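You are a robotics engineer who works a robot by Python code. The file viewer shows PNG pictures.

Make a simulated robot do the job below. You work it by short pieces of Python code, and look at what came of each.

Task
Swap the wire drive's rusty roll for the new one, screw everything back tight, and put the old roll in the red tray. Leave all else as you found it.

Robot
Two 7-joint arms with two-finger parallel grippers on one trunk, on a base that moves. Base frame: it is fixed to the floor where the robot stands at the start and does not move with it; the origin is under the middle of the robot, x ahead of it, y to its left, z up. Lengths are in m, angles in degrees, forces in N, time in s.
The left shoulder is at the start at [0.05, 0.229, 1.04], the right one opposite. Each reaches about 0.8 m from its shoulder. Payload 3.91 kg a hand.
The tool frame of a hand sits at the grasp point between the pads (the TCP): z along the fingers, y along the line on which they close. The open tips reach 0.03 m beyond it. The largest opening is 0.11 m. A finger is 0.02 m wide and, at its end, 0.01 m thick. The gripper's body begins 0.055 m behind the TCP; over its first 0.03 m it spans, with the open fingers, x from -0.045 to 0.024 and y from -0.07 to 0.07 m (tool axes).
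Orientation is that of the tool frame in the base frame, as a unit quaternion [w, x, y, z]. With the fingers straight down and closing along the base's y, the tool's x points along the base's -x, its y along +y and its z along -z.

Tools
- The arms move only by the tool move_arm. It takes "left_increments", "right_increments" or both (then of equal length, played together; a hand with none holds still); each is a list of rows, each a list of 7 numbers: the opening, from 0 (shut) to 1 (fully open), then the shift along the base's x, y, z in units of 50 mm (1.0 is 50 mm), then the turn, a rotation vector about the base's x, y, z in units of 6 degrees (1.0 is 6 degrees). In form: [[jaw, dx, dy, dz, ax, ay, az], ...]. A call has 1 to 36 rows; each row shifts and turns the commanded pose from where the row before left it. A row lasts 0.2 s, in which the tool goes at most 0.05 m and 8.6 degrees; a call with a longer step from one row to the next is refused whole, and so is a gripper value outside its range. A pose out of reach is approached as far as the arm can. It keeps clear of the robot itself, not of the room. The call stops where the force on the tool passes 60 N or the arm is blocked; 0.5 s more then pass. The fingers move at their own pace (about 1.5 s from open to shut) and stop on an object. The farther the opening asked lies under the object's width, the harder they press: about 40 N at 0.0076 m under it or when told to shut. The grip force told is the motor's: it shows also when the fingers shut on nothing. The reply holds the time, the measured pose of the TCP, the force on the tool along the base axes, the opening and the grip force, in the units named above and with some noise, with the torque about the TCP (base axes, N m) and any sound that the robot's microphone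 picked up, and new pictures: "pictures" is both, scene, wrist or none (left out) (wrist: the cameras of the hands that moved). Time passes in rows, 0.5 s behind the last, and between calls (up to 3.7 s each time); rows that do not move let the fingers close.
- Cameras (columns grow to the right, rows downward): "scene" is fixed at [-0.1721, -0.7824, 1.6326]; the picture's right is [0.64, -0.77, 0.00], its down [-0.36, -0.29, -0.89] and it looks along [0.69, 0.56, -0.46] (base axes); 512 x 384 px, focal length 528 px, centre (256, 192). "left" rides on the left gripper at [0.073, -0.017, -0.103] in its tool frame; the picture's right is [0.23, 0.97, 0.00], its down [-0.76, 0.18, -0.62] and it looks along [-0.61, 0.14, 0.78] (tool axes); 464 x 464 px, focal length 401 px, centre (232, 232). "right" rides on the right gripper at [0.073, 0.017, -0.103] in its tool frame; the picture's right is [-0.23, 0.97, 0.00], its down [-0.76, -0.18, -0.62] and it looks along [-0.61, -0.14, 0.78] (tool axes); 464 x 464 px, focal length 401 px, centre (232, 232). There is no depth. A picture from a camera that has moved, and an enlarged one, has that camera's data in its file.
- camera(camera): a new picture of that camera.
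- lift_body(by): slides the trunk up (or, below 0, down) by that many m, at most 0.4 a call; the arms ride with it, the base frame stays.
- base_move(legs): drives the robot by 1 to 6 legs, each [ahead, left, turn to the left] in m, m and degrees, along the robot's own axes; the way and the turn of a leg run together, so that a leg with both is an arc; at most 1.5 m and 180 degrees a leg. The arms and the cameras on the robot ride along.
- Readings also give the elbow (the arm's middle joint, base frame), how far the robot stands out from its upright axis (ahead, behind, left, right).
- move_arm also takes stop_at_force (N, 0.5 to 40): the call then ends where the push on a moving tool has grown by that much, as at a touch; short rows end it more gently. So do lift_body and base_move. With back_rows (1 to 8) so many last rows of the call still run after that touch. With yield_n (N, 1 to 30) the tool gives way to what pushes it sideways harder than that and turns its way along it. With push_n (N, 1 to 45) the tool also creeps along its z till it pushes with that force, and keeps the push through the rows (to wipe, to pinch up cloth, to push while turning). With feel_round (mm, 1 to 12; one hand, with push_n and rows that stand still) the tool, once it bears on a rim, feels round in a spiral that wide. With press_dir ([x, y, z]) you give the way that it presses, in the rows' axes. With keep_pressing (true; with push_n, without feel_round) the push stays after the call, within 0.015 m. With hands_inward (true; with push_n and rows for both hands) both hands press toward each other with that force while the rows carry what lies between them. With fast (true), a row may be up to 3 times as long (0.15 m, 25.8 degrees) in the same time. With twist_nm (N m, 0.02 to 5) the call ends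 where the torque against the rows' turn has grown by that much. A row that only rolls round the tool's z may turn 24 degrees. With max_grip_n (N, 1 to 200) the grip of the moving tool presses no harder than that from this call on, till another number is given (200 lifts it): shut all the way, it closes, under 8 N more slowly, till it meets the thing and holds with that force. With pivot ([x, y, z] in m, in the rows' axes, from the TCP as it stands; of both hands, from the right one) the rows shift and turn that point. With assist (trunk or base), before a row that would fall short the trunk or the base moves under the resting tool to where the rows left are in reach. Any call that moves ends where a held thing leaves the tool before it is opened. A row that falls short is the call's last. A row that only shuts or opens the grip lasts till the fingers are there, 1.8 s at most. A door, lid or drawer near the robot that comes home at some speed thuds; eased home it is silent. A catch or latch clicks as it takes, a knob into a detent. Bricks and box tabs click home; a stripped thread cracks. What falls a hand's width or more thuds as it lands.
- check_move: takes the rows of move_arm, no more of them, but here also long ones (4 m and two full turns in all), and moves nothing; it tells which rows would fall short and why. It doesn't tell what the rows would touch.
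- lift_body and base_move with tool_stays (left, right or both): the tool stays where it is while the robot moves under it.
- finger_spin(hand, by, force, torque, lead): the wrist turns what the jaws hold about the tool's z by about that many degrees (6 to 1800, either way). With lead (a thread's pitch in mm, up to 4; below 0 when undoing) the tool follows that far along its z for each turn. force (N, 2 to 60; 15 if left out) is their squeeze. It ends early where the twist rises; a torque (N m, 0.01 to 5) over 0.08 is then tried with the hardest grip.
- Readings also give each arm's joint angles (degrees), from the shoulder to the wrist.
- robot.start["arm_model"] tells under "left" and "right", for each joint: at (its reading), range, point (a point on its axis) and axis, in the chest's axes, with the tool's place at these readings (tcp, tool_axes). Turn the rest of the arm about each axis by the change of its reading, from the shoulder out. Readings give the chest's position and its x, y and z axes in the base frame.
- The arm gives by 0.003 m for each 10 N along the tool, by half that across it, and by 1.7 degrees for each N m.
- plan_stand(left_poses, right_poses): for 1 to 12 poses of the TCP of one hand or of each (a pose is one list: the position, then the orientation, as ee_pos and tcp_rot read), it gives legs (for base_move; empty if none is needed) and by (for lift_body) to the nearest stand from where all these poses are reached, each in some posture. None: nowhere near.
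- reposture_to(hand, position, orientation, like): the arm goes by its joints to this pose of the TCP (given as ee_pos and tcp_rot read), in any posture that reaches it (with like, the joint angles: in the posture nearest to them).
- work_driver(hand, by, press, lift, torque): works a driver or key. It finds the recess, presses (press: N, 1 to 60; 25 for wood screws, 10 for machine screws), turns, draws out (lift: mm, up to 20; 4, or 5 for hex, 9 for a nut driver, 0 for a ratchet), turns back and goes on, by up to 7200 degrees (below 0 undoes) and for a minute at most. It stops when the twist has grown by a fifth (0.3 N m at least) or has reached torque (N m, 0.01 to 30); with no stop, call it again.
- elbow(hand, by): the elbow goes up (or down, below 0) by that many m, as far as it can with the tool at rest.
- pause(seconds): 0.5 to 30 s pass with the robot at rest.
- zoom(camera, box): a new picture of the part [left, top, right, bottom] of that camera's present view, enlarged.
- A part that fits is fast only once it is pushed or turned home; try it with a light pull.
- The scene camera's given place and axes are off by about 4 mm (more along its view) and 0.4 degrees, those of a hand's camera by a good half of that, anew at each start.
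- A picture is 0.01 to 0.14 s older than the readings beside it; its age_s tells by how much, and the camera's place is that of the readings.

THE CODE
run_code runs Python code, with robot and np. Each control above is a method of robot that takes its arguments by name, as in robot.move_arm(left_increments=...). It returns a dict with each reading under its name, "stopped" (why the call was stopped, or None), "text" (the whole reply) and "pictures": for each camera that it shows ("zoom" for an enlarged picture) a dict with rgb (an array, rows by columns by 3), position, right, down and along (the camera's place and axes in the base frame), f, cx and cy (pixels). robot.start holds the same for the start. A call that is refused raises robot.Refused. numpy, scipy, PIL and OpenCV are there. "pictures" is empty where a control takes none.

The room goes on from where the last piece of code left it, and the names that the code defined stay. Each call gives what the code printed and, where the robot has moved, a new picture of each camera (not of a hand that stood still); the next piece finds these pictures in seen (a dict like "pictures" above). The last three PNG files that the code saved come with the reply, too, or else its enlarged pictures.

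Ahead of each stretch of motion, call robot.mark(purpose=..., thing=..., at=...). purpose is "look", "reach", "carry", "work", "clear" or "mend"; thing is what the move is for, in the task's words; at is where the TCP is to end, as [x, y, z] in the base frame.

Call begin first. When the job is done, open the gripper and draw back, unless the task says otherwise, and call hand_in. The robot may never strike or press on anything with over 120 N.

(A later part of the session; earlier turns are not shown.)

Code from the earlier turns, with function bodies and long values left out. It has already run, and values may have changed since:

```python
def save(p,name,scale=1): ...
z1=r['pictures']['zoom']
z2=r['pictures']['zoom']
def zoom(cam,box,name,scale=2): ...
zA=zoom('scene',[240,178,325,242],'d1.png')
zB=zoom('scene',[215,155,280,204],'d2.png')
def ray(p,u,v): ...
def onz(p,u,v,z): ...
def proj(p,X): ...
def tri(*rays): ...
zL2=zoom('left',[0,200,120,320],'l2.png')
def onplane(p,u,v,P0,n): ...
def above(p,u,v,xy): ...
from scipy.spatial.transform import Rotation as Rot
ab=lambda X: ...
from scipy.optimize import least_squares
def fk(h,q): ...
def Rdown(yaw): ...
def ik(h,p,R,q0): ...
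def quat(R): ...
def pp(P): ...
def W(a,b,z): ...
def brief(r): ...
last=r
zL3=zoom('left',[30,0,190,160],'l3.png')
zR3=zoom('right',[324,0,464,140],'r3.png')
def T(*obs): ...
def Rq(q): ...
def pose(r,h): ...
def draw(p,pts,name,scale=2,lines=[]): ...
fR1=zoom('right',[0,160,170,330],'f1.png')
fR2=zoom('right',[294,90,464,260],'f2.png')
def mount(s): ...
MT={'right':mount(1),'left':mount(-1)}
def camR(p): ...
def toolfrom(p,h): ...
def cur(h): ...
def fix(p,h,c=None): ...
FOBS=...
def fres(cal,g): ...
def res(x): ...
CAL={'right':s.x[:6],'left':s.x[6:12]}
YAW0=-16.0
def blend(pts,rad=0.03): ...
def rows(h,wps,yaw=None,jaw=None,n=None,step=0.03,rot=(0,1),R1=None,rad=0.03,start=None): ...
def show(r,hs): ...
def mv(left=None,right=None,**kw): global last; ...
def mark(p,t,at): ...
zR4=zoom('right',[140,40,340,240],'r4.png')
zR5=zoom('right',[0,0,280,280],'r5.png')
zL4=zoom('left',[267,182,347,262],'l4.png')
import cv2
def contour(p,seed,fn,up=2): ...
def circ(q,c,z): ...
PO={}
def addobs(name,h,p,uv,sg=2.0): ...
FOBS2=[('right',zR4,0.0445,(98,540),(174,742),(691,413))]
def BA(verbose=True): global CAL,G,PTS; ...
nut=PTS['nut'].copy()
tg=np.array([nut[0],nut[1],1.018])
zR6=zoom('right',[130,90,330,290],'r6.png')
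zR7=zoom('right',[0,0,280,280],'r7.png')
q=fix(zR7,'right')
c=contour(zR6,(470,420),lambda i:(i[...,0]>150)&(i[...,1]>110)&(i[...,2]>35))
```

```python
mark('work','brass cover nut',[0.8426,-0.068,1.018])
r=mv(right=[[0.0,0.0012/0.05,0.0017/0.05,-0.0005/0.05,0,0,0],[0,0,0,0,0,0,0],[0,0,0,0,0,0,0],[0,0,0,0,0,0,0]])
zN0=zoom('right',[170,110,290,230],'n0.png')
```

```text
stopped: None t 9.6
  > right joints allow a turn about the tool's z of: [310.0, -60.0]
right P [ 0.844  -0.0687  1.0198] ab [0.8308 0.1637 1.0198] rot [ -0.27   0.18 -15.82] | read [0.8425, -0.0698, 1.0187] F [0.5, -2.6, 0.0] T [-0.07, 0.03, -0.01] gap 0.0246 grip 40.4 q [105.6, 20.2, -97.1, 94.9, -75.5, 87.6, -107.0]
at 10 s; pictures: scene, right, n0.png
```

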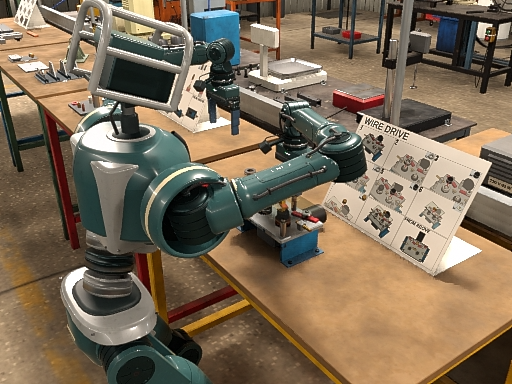

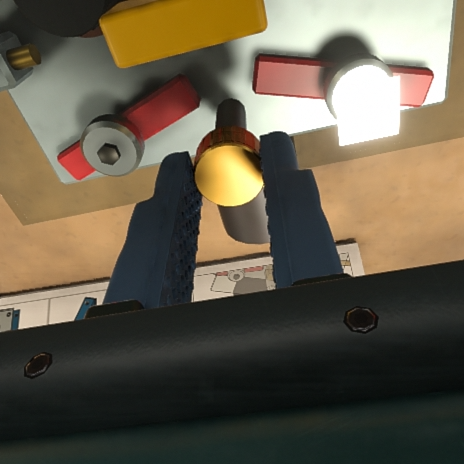

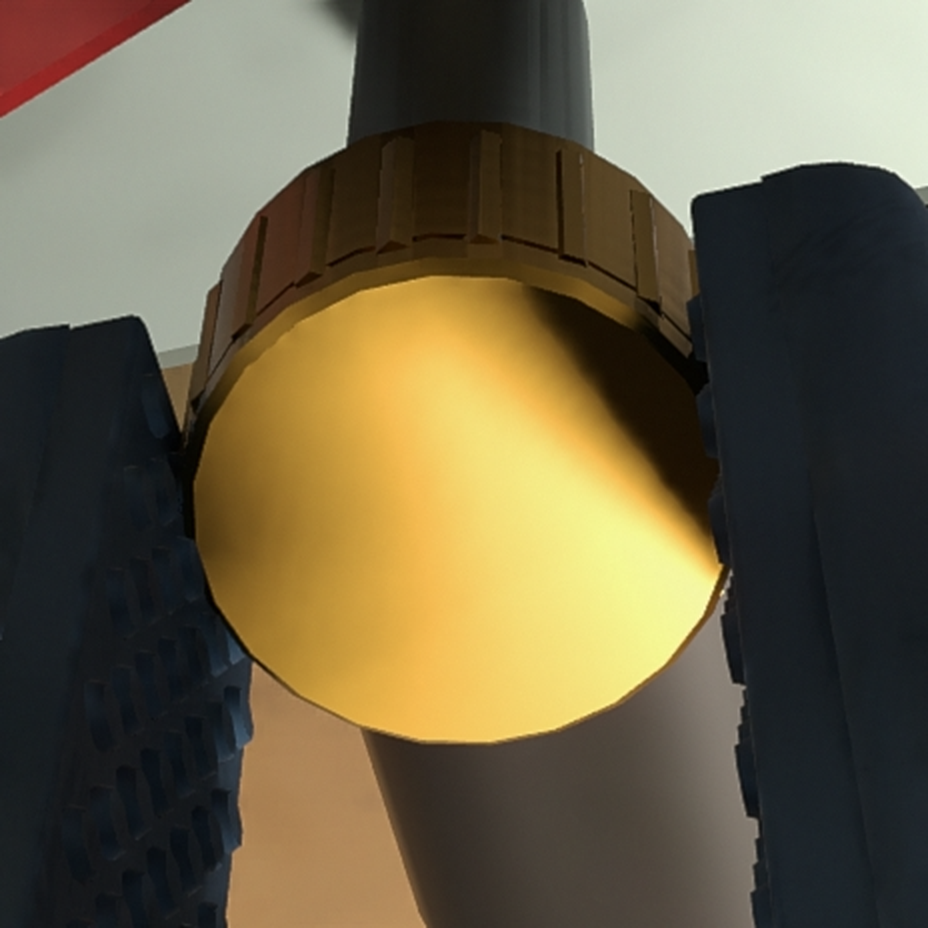

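```python
r=mv(right=[[0,0,-0.0004/0.05,0,0,0,0.4],[0,0,0,0,0,0,0.4]])
zN1=zoom('right',[170,110,290,230],'n1.png')
```

```text
stopped: None t 10.3
  > right joints allow a turn about the tool's z of: [310.0, -60.0]
right P [ 0.8431 -0.0684  1.019 ] ab [0.8298 0.1637 1.019 ] rot [ -0.3    0.19 -11.66] | read [0.8425, -0.0699, 1.0187] F [-1.2, -3.8, 1.3] T [0.03, 0.05, -0.09] gap 0.0246 grip 40.1 q [105.3, 20.2, -96.8, 94.8, -75.8, 87.9, -111.1]
at 10 s; pictures: scene, right, n1.png
```

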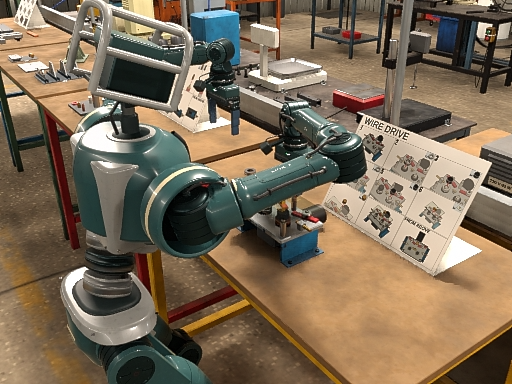

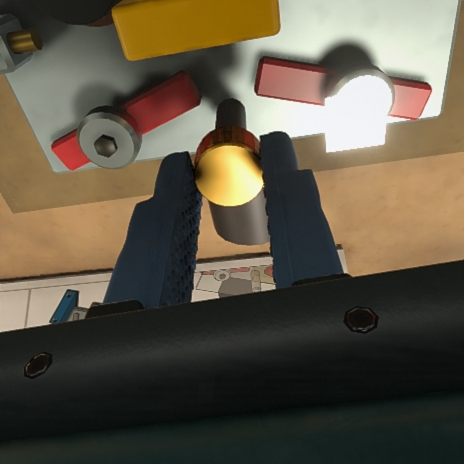

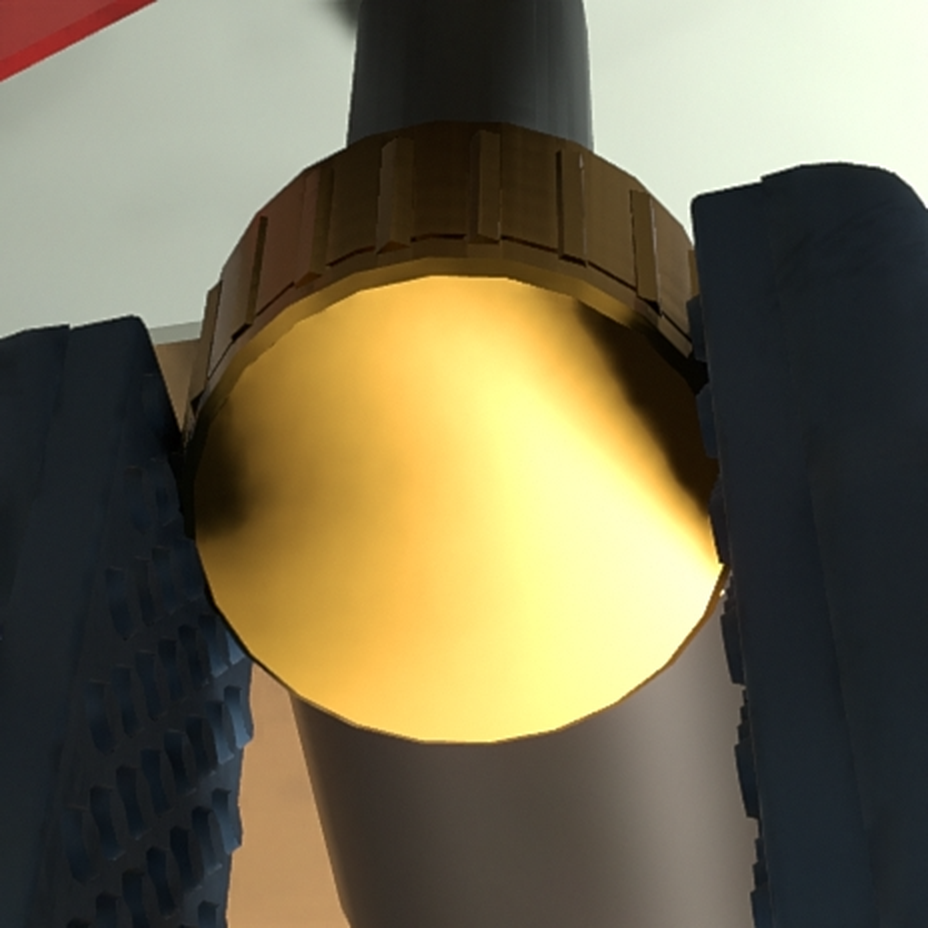

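```python
r=robot.finger_spin(hand='right',by=-720,force=15,torque=0.5,lead=-1.0); last=r; show(r,['right'])
zN2=zoom('right',[170,110,290,230],'n2.png')
```

```text
stopped: None t 42.5
  > fingers rolled: -720.0
  > strokes: 5
right P [ 0.8438 -0.068   1.0225] ab [0.8304 0.1644 1.0225] rot [ -0.4   -0.19 -10.58] | read [0.8432, -0.0684, 1.0229] F [-0.3, 0.0, 0.8] T [0.03, 0.01, -0.01] gap 0.0388 grip 0.0 q [92.8, 19.9, -80.7, 94.8, -86.8, 100.3, -110.3]
at 43 s; pictures: scene, right, n2.png
```

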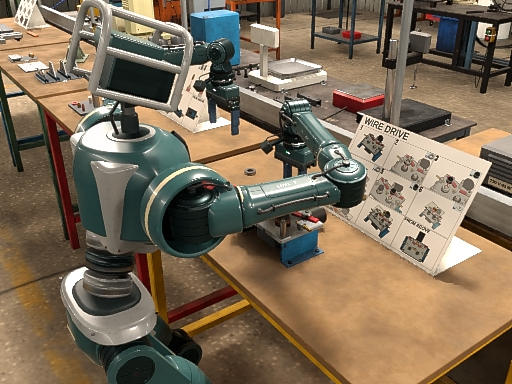

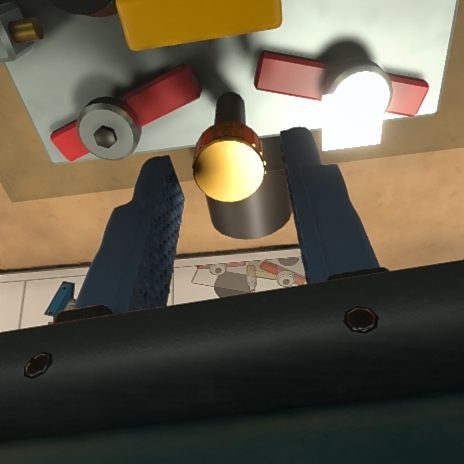

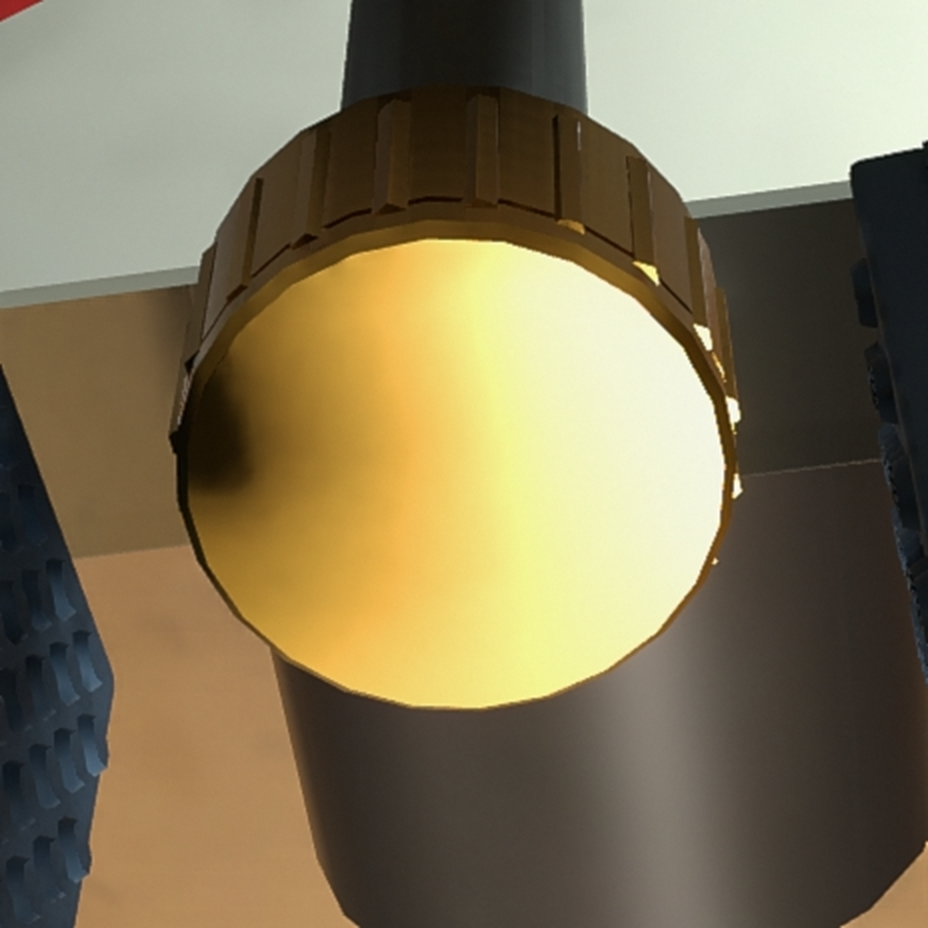

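```python
from scipy.ndimage import map_coordinates, gaussian_filter
def projN(q,X):
    d=X-np.array(q['position']); a=d@np.array(q['along'])
    return np.c_[q['cx']+q['f']*(d@np.array(q['right']))/a, q['cy']+q['f']*(d@np.array(q['down']))/a]
zR8=zoom('right',[0,0,280,280],'r8.png'); zR9=zoom('right',[184,0,464,280],'r9.png')
draw(fix(zR8,'right'),list(PTS.values()),'r8.png')
for n in ['lev','lev2','cc','h2']: print(n,proj(fix(zR8,'right'),PTS[n])*2)
c=contour(zN2,(470,470),lambda i:(i[...,0]>185)&(i[...,1]>130)); 
for z in [0.9986,1.0006,1.0026]: print(circ(fix(zN2,'right'),c,z))
```

```text
lev [232.4521 541.1388]
lev2 [845.484 307.226]
cc [ 35.6897 677.3588]
h2 [425.9316 182.1401]
(array([ 0.8433, -0.068 ,  0.9986]), np.float64(0.012526214487407586), array([455.7914, 486.5407]), np.float64(0.04573938623018796))
(array([ 0.8422, -0.0675,  1.0006]), np.float64(0.0123270479522887), array([455.7974, 486.5422]), np.float64(0.04510965059686088))
(array([ 0.8412, -0.067 ,  1.0026]), np.float64(0.012127880917730208), array([455.8037, 486.5437]), np.float64(0.044493390615060746))
at 43 s; pictures: r9.png, r8.png
```

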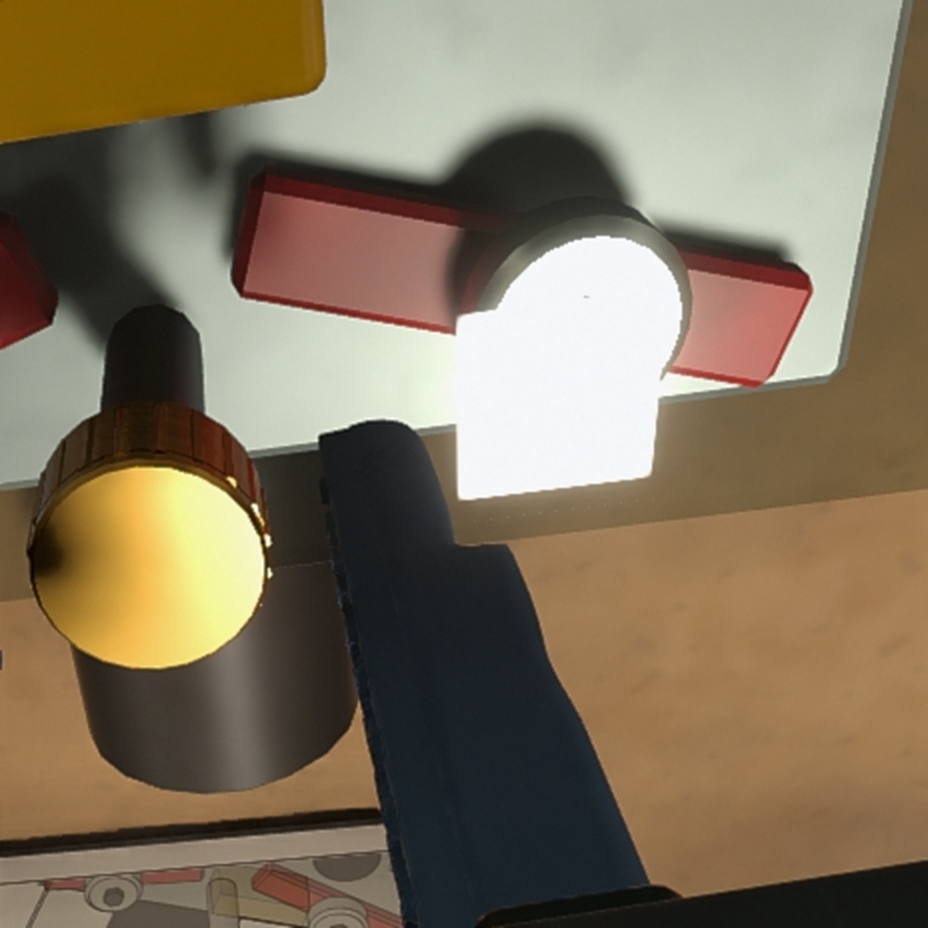

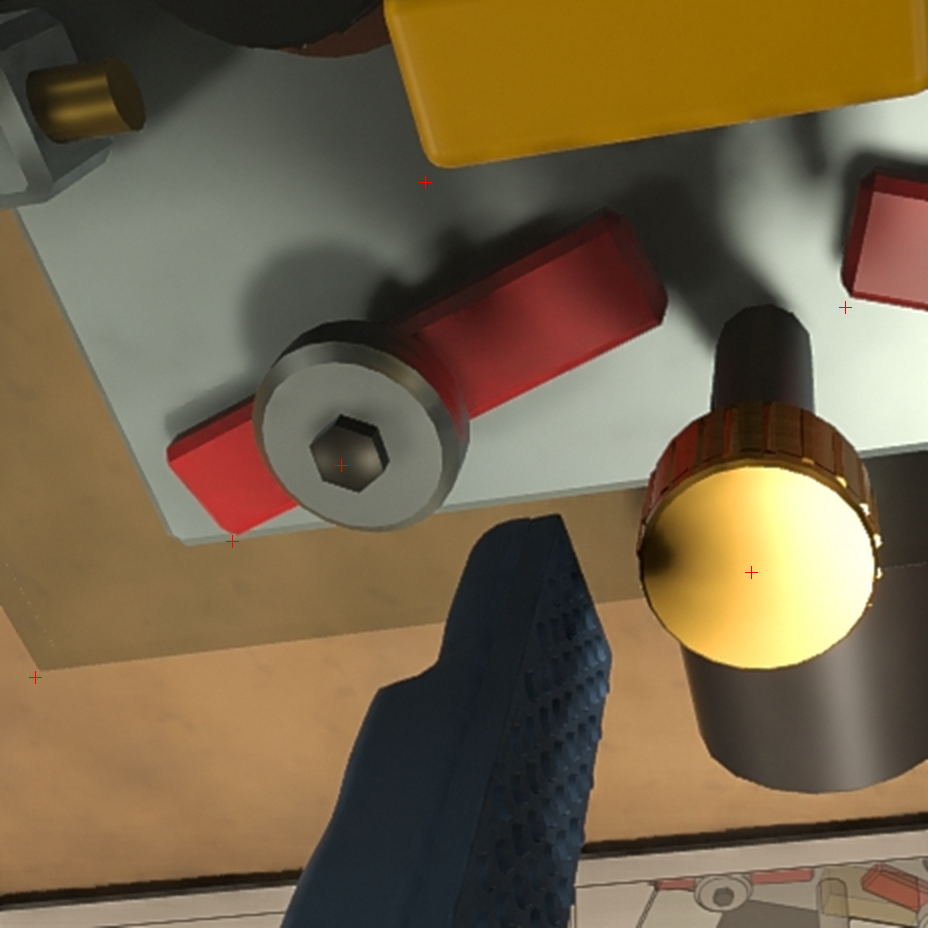

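```python
r=robot.finger_spin(hand='right',by=-1800,force=15,lead=-1.0); last=r; show(r,['right'])
zN3=zoom('right',[150,70,310,230],'n3.png')
zoom('scene',[260,170,340,230],'s3.png')
```

```text
stopped: it has come off its thread and is still held t 62.2
  > fingers rolled: -400.0
  > strokes: 3
  > stopped: it has come off its thread and is still held
right P [ 0.8423 -0.0684  1.0274] ab [0.8291 0.1636 1.0274] rot [-0.34 -0.12 29.83] | read [0.8428, -0.0687, 1.0267] F [0.1, 0.1, -0.4] T [0.0, -0.03, -0.04] gap 0.025 grip 12.1 q [93.1, 20.0, -80.2, 95.0, -86.4, 100.7, -150.7]
at 62 s; pictures: scene, right, n3.png, s3.png
```

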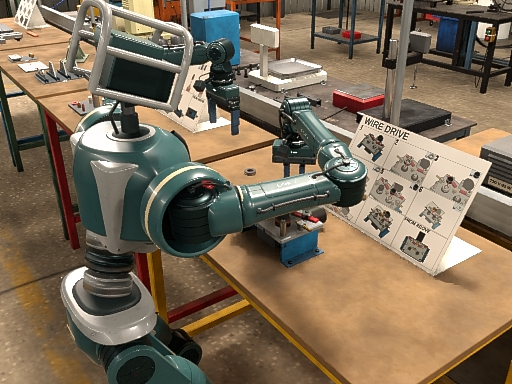

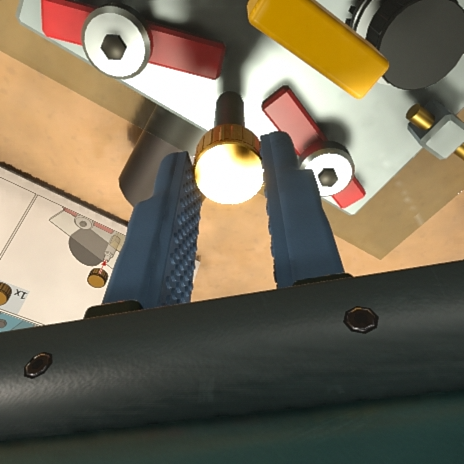

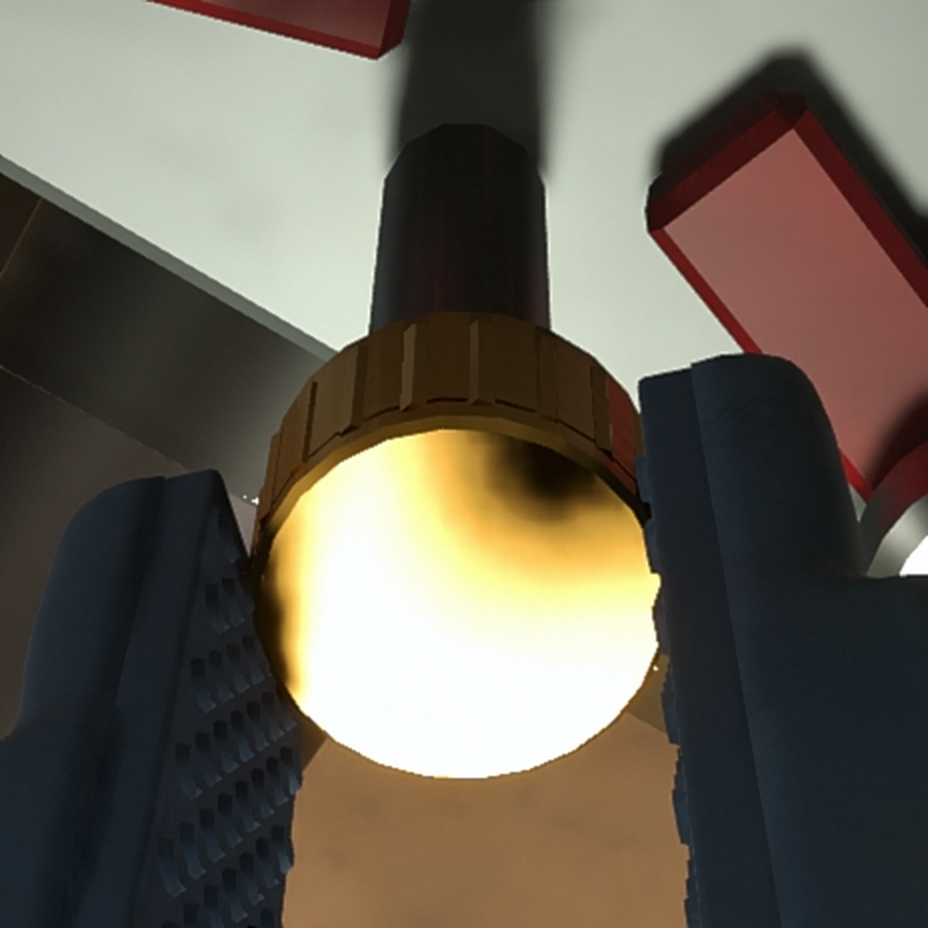

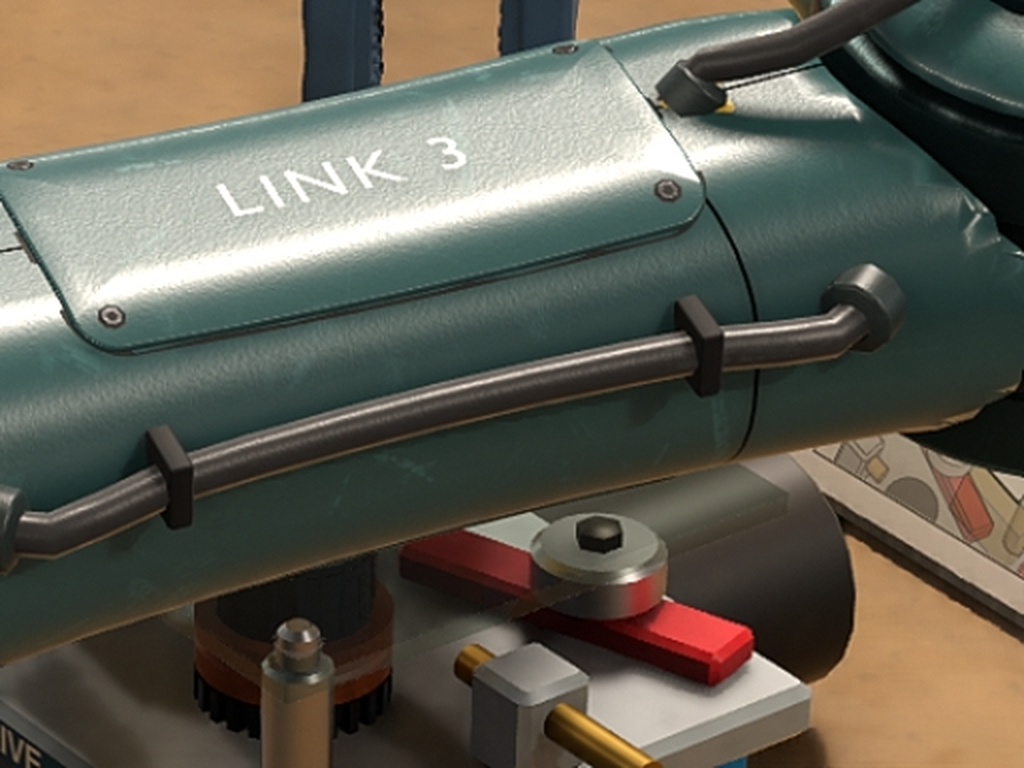

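```python
NUT_OFF=(np.array([0.8426,-0.0685,1.027]),29.8)
zR10=zoom('right',[0,0,280,280],'r10.png'); zR11=zoom('right',[184,0,464,280],'r11.png')
draw(fix(zR10,'right'),list(PTS.values()),'r10.png'); draw(fix(zR11,'right'),list(PTS.values()),'r11.png')
c=contour(zL4,(400,370),lambda i:(i.min(2)>190))
for z in [0.87,0.88,0.89]: print(circ(fix(zL4,'left'),c,z))
```

```text
(array([1.0681, 0.2737, 0.87  ]), np.float64(0.02015953043939935), array([464.4148, 497.2096]), np.float64(0.03159834421692306))
(array([1.0604, 0.2718, 0.88  ]), np.float64(0.019599206192588463), array([464.4148, 497.2098]), np.float64(0.03074599654215998))
(array([1.0527, 0.2698, 0.89  ]), np.float64(0.01903888090509006), array([464.4148, 497.21  ]), np.float64(0.029886915219216187))
at 62 s; pictures: r10.png, r11.png
```

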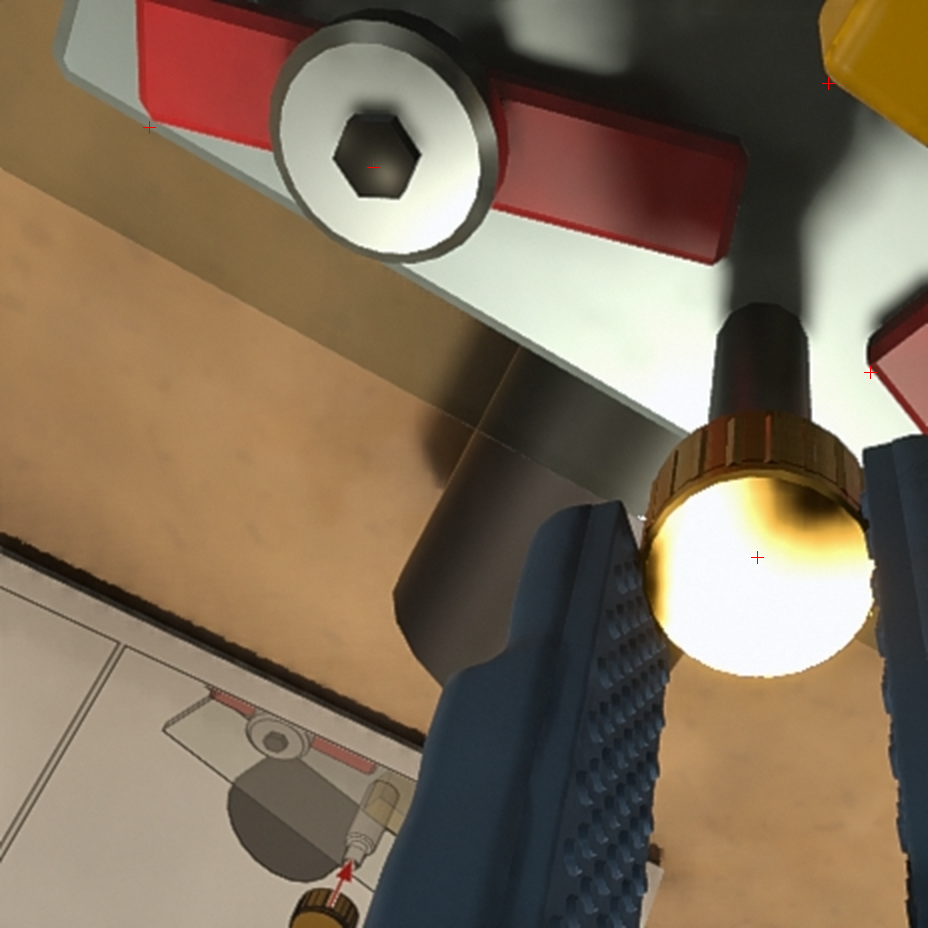

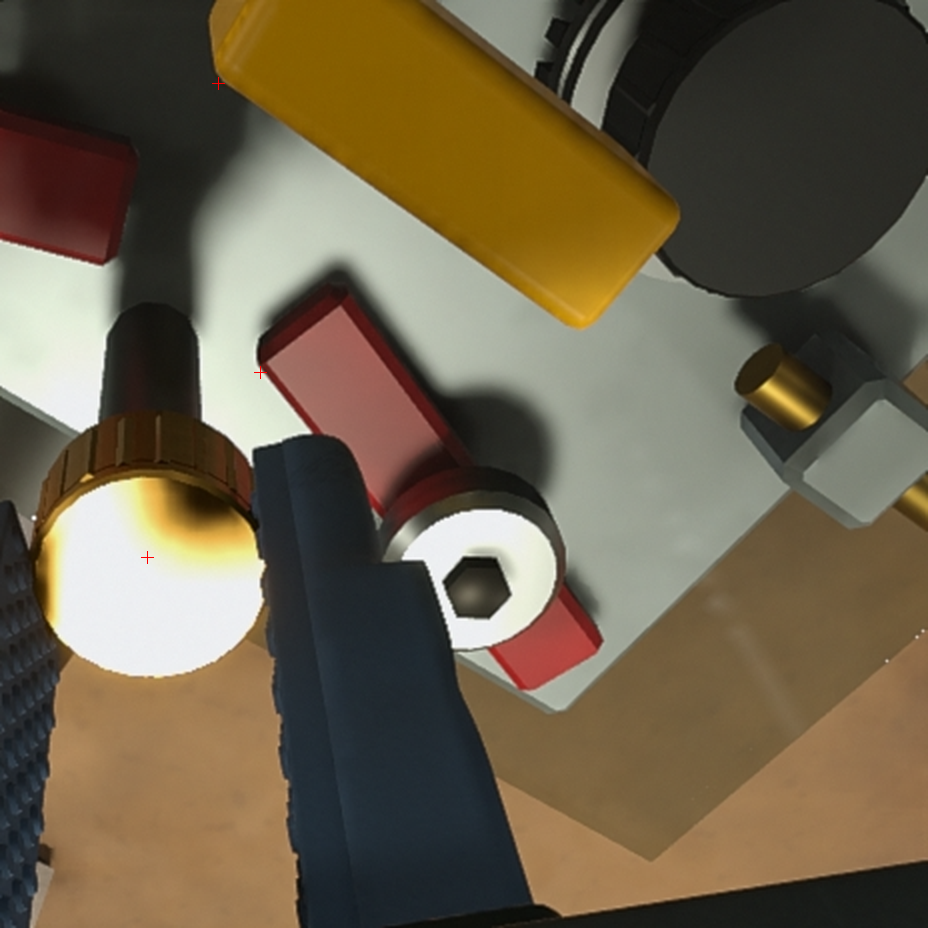

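```python
for n,p,uv,sg in [('lev',zR7,(274,604),2),('lev2',zR6,(602,29),2),('cc',zR7,(93,756),2),('h2',zR7,(421,243),4),('hex',zR7,(373,521),2),
  ('lev',zR8,(236,535),2),('lev2',zR8,(852,297),2),('cc',zR8,(42,671),2),('h2',zR8,(435,170),4),('hex',zR8,(348,456),2),
  ('lev',zR10,(153,122),2),('lev2',zR11,(261,365),2),('h2',zR11,(219,76),4),('hex',zR10,(376,157),2),
  ('lev3',zR9,(762,387),2),('lev3',zR11,(525,691),2),('h4',zR7,(915,118),4),('h4',zR9,(326,91),4),('h4',zR11,(584,333),4),('h4',zL3,(572,359),3),
  ('hex2',zR11,(477,589),2),('hex2',zL3,(795,574),2)]:
    addobs(n,'left' if p is zL3 else 'right',p,uv,sg)
def key(p): return tuple(np.round(p['position'],4))
DV={}
_tf={}
def fix(p,h,c=None,dv=None):
    c=CAL[h] if c is None else c
    k=key(p)+tuple(np.round(p['along'],4))
    if k not in _tf: _tf[k]=toolfrom(p,h)
    P,R=_tf[k]; t,M=MT[h]
    dv=DV.get(key(p)) if dv is None else dv
    if dv is not None: P=P+dv[:3]/1000; R=Rot.from_rotvec(np.radians(dv[3:])).as_matrix()@R
    M2=R@Rot.from_rotvec(np.radians(c[3:])).as_matrix()@M
    q=dict(p); q['position']=P+R@(t+c[:3]/1000); q['right'],q['down'],q['along']=M2.T; q['P']=P; q['R']=R; return q
Z6=np.zeros(6)
def BA(verbose=False):
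    global CAL,PTS,G,DV
    names=list(PO); X0=[tri(*[ray(fix(p,h),*(uv/2)) for h,p,uv,sg in PO[n]])[0] for n in names]
    keys=list(dict.fromkeys(key(p) for n in names for h,p,uv,sg in PO[n])); o=15+3*len(names)
    def res(x):
        cal={'right':x[:6],'left':x[6:12]}; g=x[12:15]; sgm=np.array([2,2,2,.2,.2,.2])
        out=list(np.r_[x[:6]/sgm,x[6:12]/sgm,(g-[10,55.5,30])/[0.5,2,0.7]])
        for h,p,s,c1,c2,ed in FOBS:
            q=fix(p,h,cal[h],Z6)
            for c,xx in ((c1,g[0]),(c2,-g[0])): out+=list((proj(q,q['P']+q['R']@np.array([xx,s*g[1],g[2]])/1000)*2-c)/3)
        for h,p,gap,c1,c2,c3 in FOBS2:
            q=fix(p,h,cal[h],Z6); y=g[1]-55+gap*500; s=1 if h=='right' else -1
            for c,X in ((c1,[g[0],-s*y,g[2]]),(c2,[-g[0],-s*y,g[2]]),(c3,[g[0],s*y,g[2]])):
                out+=list((proj(q,q['P']+q['R']@np.array(X)/1000)*2-c)/4)
        dv={k:x[o+6*i:o+6*i+6] for i,k in enumerate(keys)}
        for k in keys: out+=list(dv[k]/[.6,.6,.6,.08,.08,.08])
        cache={}
        for i,n in enumerate(names):
            X=X0[i]+x[15+3*i:18+3*i]/1000
            for h,p,uv,sg in PO[n]:
                if id(p) not in cache: cache[id(p)]=fix(p,h,cal[h],dv[key(p)])
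                out+=list((proj(cache[id(p)],X)*2-uv)/sg)
        return np.array(out)
    s=least_squares(res,np.r_[CAL['right'],CAL['left'],10,56,30,np.zeros(3*len(names)+6*len(keys))],max_nfev=8)
    sd=np.sqrt(np.diag(np.linalg.inv(s.jac.T@s.jac)))
    CAL={'right':s.x[:6],'left':s.x[6:12]}; G=s.x[12:15]
    PTS={n:X0[i]+s.x[15+3*i:18+3*i]/1000 for i,n in enumerate(names)}
    DV={k:s.x[o+6*i:o+6*i+6] for i,k in enumerate(keys)}
    print({k:v.round(2) for k,v in CAL.items()},G,'sd',sd[:15].round(2),'rms',np.sqrt(np.mean(s.fun**2)).round(2),'max',abs(s.fun).max().round(1))
    if verbose:
        print(s.fun.round(1))
        for k in keys: print(np.array(k),DV[k].round(2))
    for i,n in enumerate(names): print(n,PTS[n],ab(PTS[n]),sd[15+3*i:18+3*i].round(2))
BA(True)
d=PTS['lev3']-PTS['lev']; print(np.degrees(np.arctan2(d[0],d[1])),np.linalg.norm(d)); d=PTS['h4']-PTS['h2']; print(np.degrees(np.arctan2(d[0],d[1])),np.linalg.norm(d))
# table height through the scene camera, tied to the nut
o,d=ray(zA,654/2,150/2); Xs=o+d*((PTS['nut']-o)@d); dS=PTS['nut']-Xs; print('scene offset',dS)
def sfix(p): q=dict(p); q['position']=p['position']+dS; return q
print(tri(ray(sfix(z2),546/2,683/2),ray(fix(zL2,'left'),322/2,487/2)))
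print(tri(ray(sfix(z1),690/2,730/2),ray(fix(fR1,'right'),688/2,400/2)))
print(tri(ray(sfix(zB),556/2,240/2),ray(fix(zL4,'left'),464.4/2,497.2/2)))
```

```text
{'right': array([-0.92,  0.94,  0.54,  0.14, -0.07, -0.16]), 'left': array([-0.39, -1.1 ,  2.89,  0.1 ,  0.16, -0.01])} [ 9.7772 56.3707 29.5887] sd [0.49 0.37 0.85 0.11 0.13 0.09 0.47 0.38 0.82 0.11 0.12 0.09 0.09 0.26
 0.64] rms 0.43 max 1.6
[-0.5  0.5  0.3  0.7 -0.4 -0.8 -0.2 -0.5  1.4  0.5  0.8 -0.  -0.4  0.4
 -0.6  0.5  1.   0.2 -0.2 -0.2 -0.2  0.5 -0.4  0.2 -1.  -0.1  1.6 -0.4
  0.3  0.1 -0.7 -0.5 -0.2 -0.4 -0.5 -0.  -0.1 -0.3  1.  -0.1  0.4  0.3
  0.   0.4 -0.9  0.  -0.6  0.  -0.  -0.6  0.4 -0.5  0.2  0.3 -0.2 -0.5
  0.1 -0.  -0.2 -0.1  0.3  0.5 -0.9 -0.1  0.1 -0.1 -0.3  0.5  0.4  0.6
  0.2 -0.1 -0.2  0.2  0.1 -0.   0.1 -0.1 -0.4  0.1 -0.5  0.2 -0.2 -0.
 -0.  -0.2 -0.  -0.3  0.5  1.   0.4  0.2  0.3 -0.7  0.5  0.1 -0.3  0.1
 -0.1  0.  -0.6  0.1  0.4  0.4 -0.  -0.1  0.1 -0.2 -0.5  0.1  0.2 -0.6
 -0.4 -0.2  0.5  0.5  0.5  0.3 -0.2  0.1 -0.6 -0.5 -0.7  0.2 -0.5 -0.3
  0.5 -0.2 -0.  -0.1  0.6  0.4  0.6  0.   0.   0.  -0.  -0.1 -0.5 -0.
  0.4 -0.1  0.4  0.1 -0.4 -0.1  0.1  0.  -0.1]
[ 0.7782 -0.0327  1.1637] [-0.18  0.58 -0.06  0.03  0.03  0.  ]
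[ 0.6673 -0.1561  1.2886] [ 0.24 -0.53  0.   -0.05  0.   -0.  ]
[0.707  0.0649 1.3852] [-0.36  0.21 -0.28  0.02  0.03 -0.01]
[ 0.7758 -0.0337  1.1219] [-0.31  0.04 -0.   -0.01 -0.01  0.02]
[ 0.7749 -0.0371  1.1251] [ 0.29 -0.54 -0.05  0.01 -0.01 -0.03]
[ 0.7702 -0.0894  1.1303] [ 0.32  0.24  0.39  0.02 -0.01 -0.02]
nut [ 0.8431 -0.0684  0.997 ] [0.8299 0.1638 0.997 ] [0.57 0.34 1.2 ]
hex [ 0.8263 -0.1225  0.9583] [0.8284 0.1072 0.9583] [0.62 0.62 1.57]
h2 [ 0.7935 -0.0767  1.0036] [0.7844 0.1422 1.0036] [0.48 0.36 1.2 ]
cc [ 0.8286 -0.165   0.9817] [0.8422 0.0668 0.9817] [0.56 0.56 1.15]
lev [ 0.8351 -0.1538  0.9429] [0.8454 0.0794 0.9429] [0.6  0.56 1.32]
lev2 [ 0.8387 -0.0534  0.9436] [0.8216 0.1769 0.9436] [0.61 0.36 1.43]
lev3 [0.881  0.01   0.9415] [0.845  0.2495 0.9415] [1.49 0.97 2.64]
h4 [ 0.8053 -0.0353  1.0022] [0.7845 0.1853 1.0022] [0.55 0.36 1.43]
hex2 [ 0.8564 -0.014   0.9583] [0.8279 0.2197 0.9583] [0.69 0.44 1.41]
15.653162085154914 0.170132924645092
15.896649962889411 0.043047143521985
scene offset [-0.0031  0.0056  0.0014]
(array([ 0.7134, -0.1232,  0.8631]), [np.float64(0.0011205436371912708), np.float64(0.0011205436371911977)])
(array([ 0.8948, -0.4484,  0.8682]), [np.float64(0.001201899324781024), np.float64(0.0012018993247811015)])
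(array([1.0669, 0.2731, 0.8729]), [np.float64(0.0008858251307455588), np.float64(0.0008858251307458342)])
at 62 s; pictures: none, as the robot has not moved
```

```python
YAW0=-15.8
NUTPARK=W(0.87,-0.05,0.905)
P,R=cur('right')
rr=rows('right',[P+[0,0,0.035],np.r_[NUTPARK[:2],1.055],NUTPARK],yaw=YAW0,jaw=0,rad=0.02,step=0.034)
print(len(rr),np.array(rr)[:4].round(3),robot.check_move(right_increments=rr)['text'])
mark('carry','brass cover nut',np.r_[NUTPARK[:2],0.9])
r=mv(right=rr,max_grip_n=20)
r=mv(right=[[0,0,0,-0.001/0.05,0,0,0]]*12,stop_at_force=2.5)
```

```text
16 [[ 0.     0.     0.     0.184  0.001  0.    -0.183]
 [ 0.    -0.002 -0.024  0.299  0.002  0.    -0.3  ]
 [ 0.    -0.03  -0.349  0.172  0.003  0.001 -0.4  ]
 [ 0.    -0.042 -0.485  0.016  0.004  0.001 -0.484]] every row is in reach
stopped: None t 65.7
  > right joints allow a turn about the tool's z of: [310.0, -30.0]
right P [ 0.8241 -0.2874  0.9054] ab [ 0.8713 -0.0522  0.9054] rot [ -0.24   0.16 -15.37] | read [0.8242, -0.2879, 0.9061] F [-0.5, -0.1, -1.0] T [-0.02, -0.01, 0.0] gap 0.025 grip 19.4 q [83.0, 49.8, -88.7, 95.8, -95.0, 86.7, -134.8]
stopped: stopped in row 8 (right hand): the force on the tool changed by as much as was asked; the commanded pose now lies on the row's line, as far along as the tool got t 67.8
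  > right joints allow a turn about the tool's z of: [310.0, -30.0]
  > stopped in row 8 (right hand): the force on the tool changed by as much as was asked; the commanded pose now lies on the row's line, as far along as the tool got
right P [ 0.8248 -0.285   0.8975] ab [ 0.8712 -0.0497  0.8975] rot [ -0.24   0.09 -15.32] | read [0.8247, -0.2847, 0.8991] F [-0.1, 0.2, -0.2] T [-0.03, 0.02, 0.01] gap 0.025 grip 19.3 q [82.3, 49.6, -88.9, 95.8, -95.6, 86.0, -134.6]
at 68 s; pictures: scene, right
```

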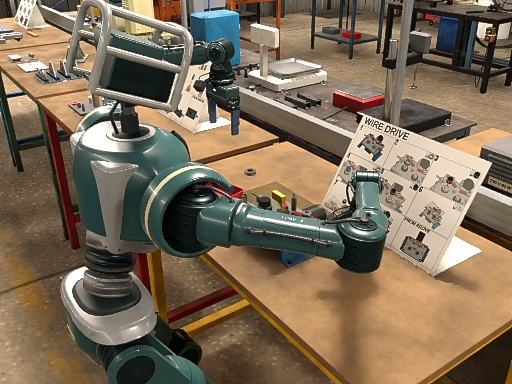

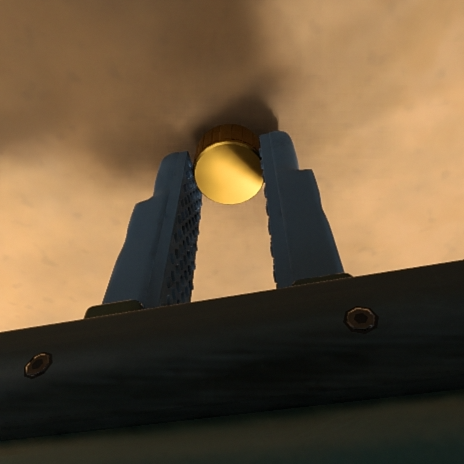

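```python
NUTPARK=np.array([0.8247,-0.2849,0.8983])
zN4=zoom('right',[170,110,290,230],'n4.png')
mark('clear','brass cover nut',NUTPARK+[0,0,0.05])
r=mv(right=[[0.062/0.11,0,0,0,0,0,0]])
zN5=zoom('right',[170,110,290,230],'n5.png')
HANDLE=W(0.778,0.1638,1.0165)
P,R=cur('right')
rr=rows('right',[np.r_[P[:2],1.07],np.r_[HANDLE[:2],1.07],HANDLE+[0,0,0.02],HANDLE],yaw=YAW0,rad=0.05,step=0.034)
print(len(rr),robot.check_move(right_increments=rr)['text'])
mark('reach','cover handle',HANDLE)
r=mv(right=rr)
zR12=zoom('right',[120,80,360,320],'r12.png')
```

```text
stopped: None t 68.8
  > right joints allow a turn about the tool's z of: [310.0, -30.0]
right P [ 0.8243 -0.2839  0.8984] ab [ 0.8704 -0.0487  0.8984] rot [ -0.22   0.06 -15.79] | read [0.8246, -0.2847, 0.899] F [-1.0, -0.1, 0.4] T [0.04, 0.01, 0.03] gap 0.0618 grip 0.0 q [82.3, 49.6, -88.9, 95.8, -95.6, 86.0, -134.1]
18 every row is in reach
stopped: None t 72.9
  > right joints allow a turn about the tool's z of: [310.0, -70.0]
right P [ 0.7946 -0.0549  1.0156] ab [0.7795 0.1636 1.0156] rot [  0.38  -0.06 -15.79] | read [0.7944, -0.0561, 1.0145] F [-0.1, -0.7, 0.4] T [0.02, -0.02, 0.0] gap 0.0618 grip 0.0 q [98.6, 23.5, -87.7, 106.8, -80.7, 92.8, -96.7]
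at 73 s; pictures: scene, right, n4.png, n5.png, r12.png
```

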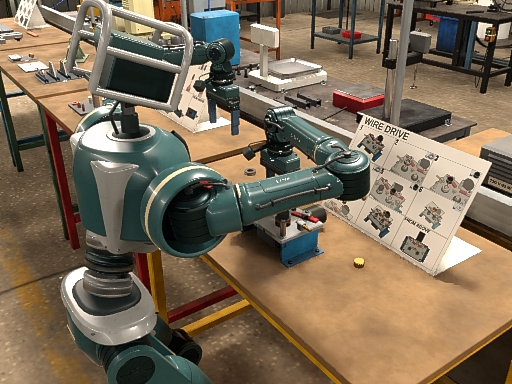

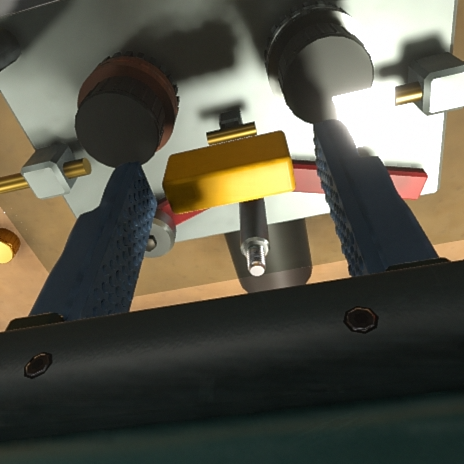

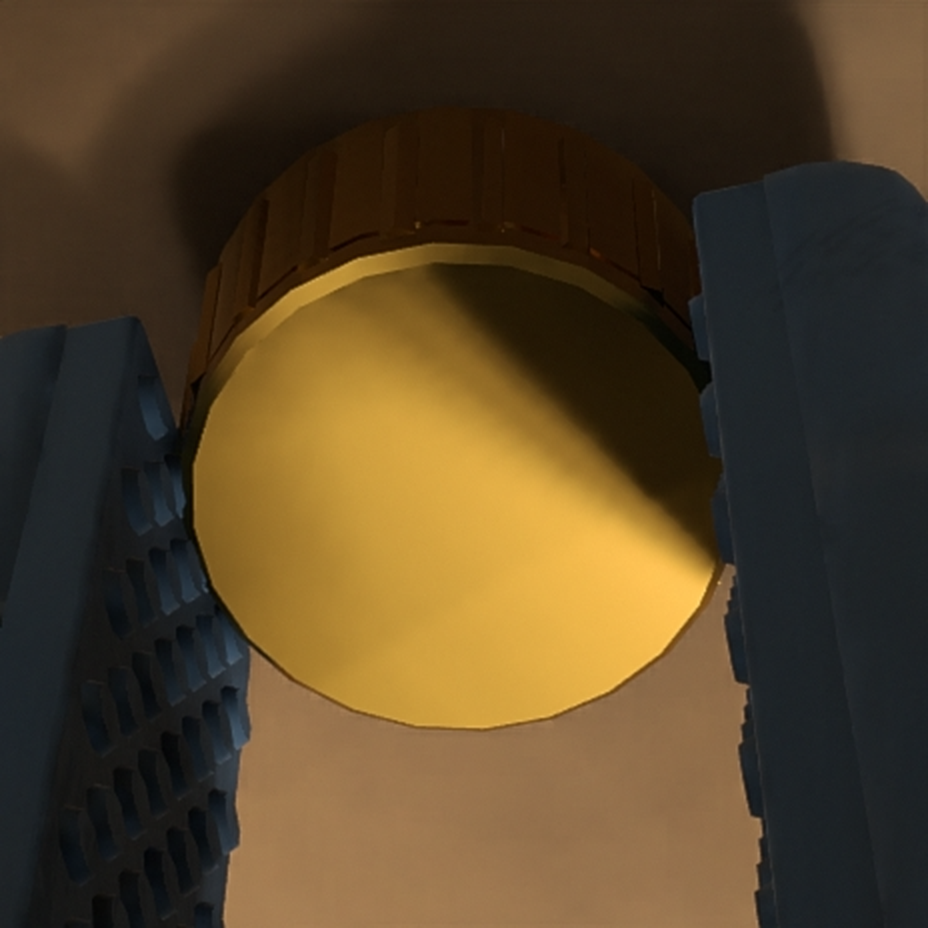

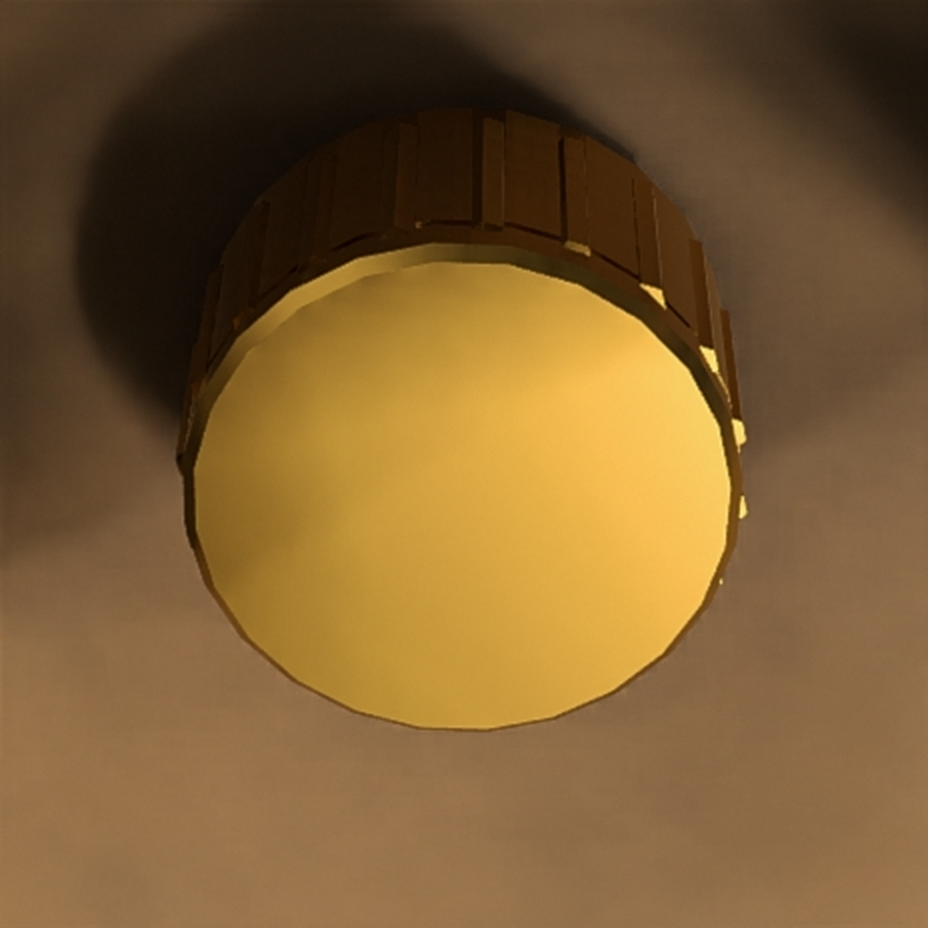

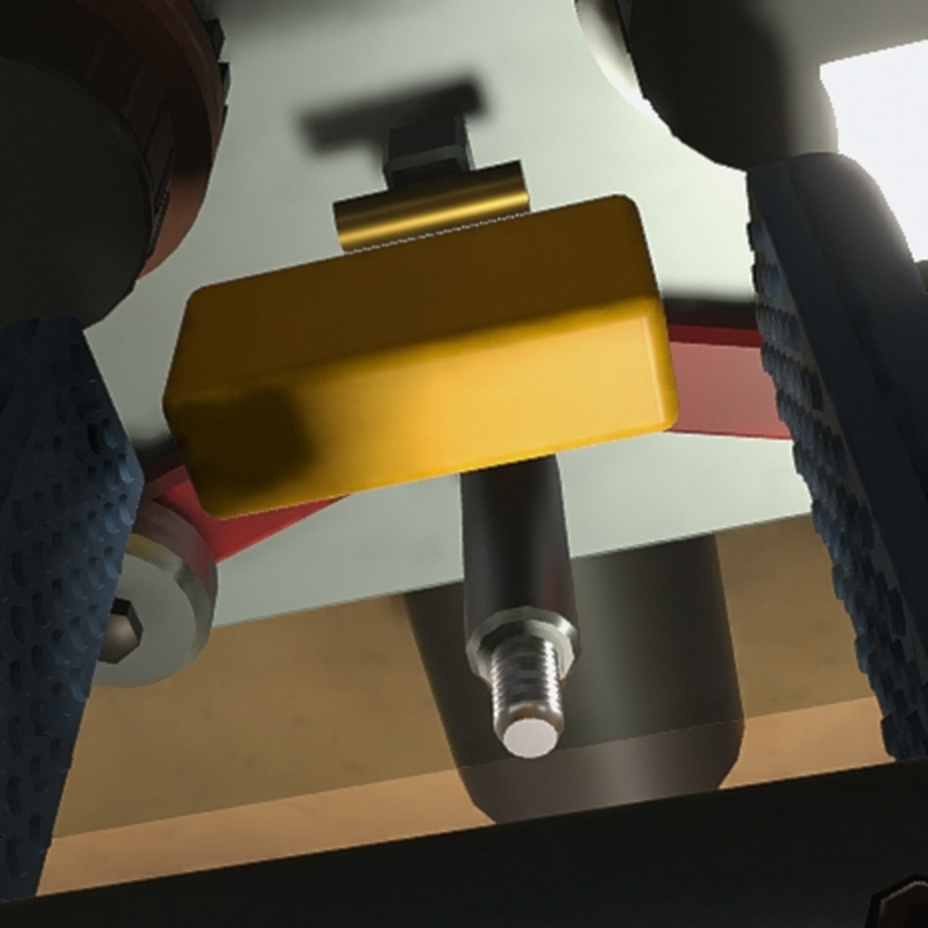

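```python
q=fix(zR12,'right')
cs=[onz(q,u/2,v/2,1.0025) for u,v in [(160,404),(213,523),(682,426),(660,296)]]
for X in cs: print(ab(X), q['R'].T@(X-q['P']))
print('centre',q['R'].T@(np.mean(cs,0)-q['P']))
print('stud',above(q,530/2,738/2,PTS['nut']))
a1=onz(q,55/2,838/2,0.982); a2=onz(q,860/2,698/2,0.982); d=q['R'].T@(a2-a1); print('edge vs tool y',np.degrees(np.arctan2(d[0],d[1])))
zR13=zoom('right',[55,40,195,180],'r13.png')
zR14=zoom('right',[0,60,140,260],'r14.png')
```

```text
[0.772  0.142  1.0025] [ 0.0075 -0.0217  0.013 ]
[0.7853 0.1425 1.0025] [-0.0058 -0.0212  0.013 ]
[0.7847 0.186  1.0025] [-0.0051  0.0223  0.0133]
[0.7715 0.1858 1.0025] [0.008  0.0222 0.0132]
centre [0.0012 0.0004 0.0131]
stud (array([ 0.8432, -0.0682,  0.9912]), [np.float64(0.00026757038338484656), np.float64(0.0002675703833848739)])
edge vs tool y 0.502576076392323
at 73 s; pictures: r13.png, r14.png
```

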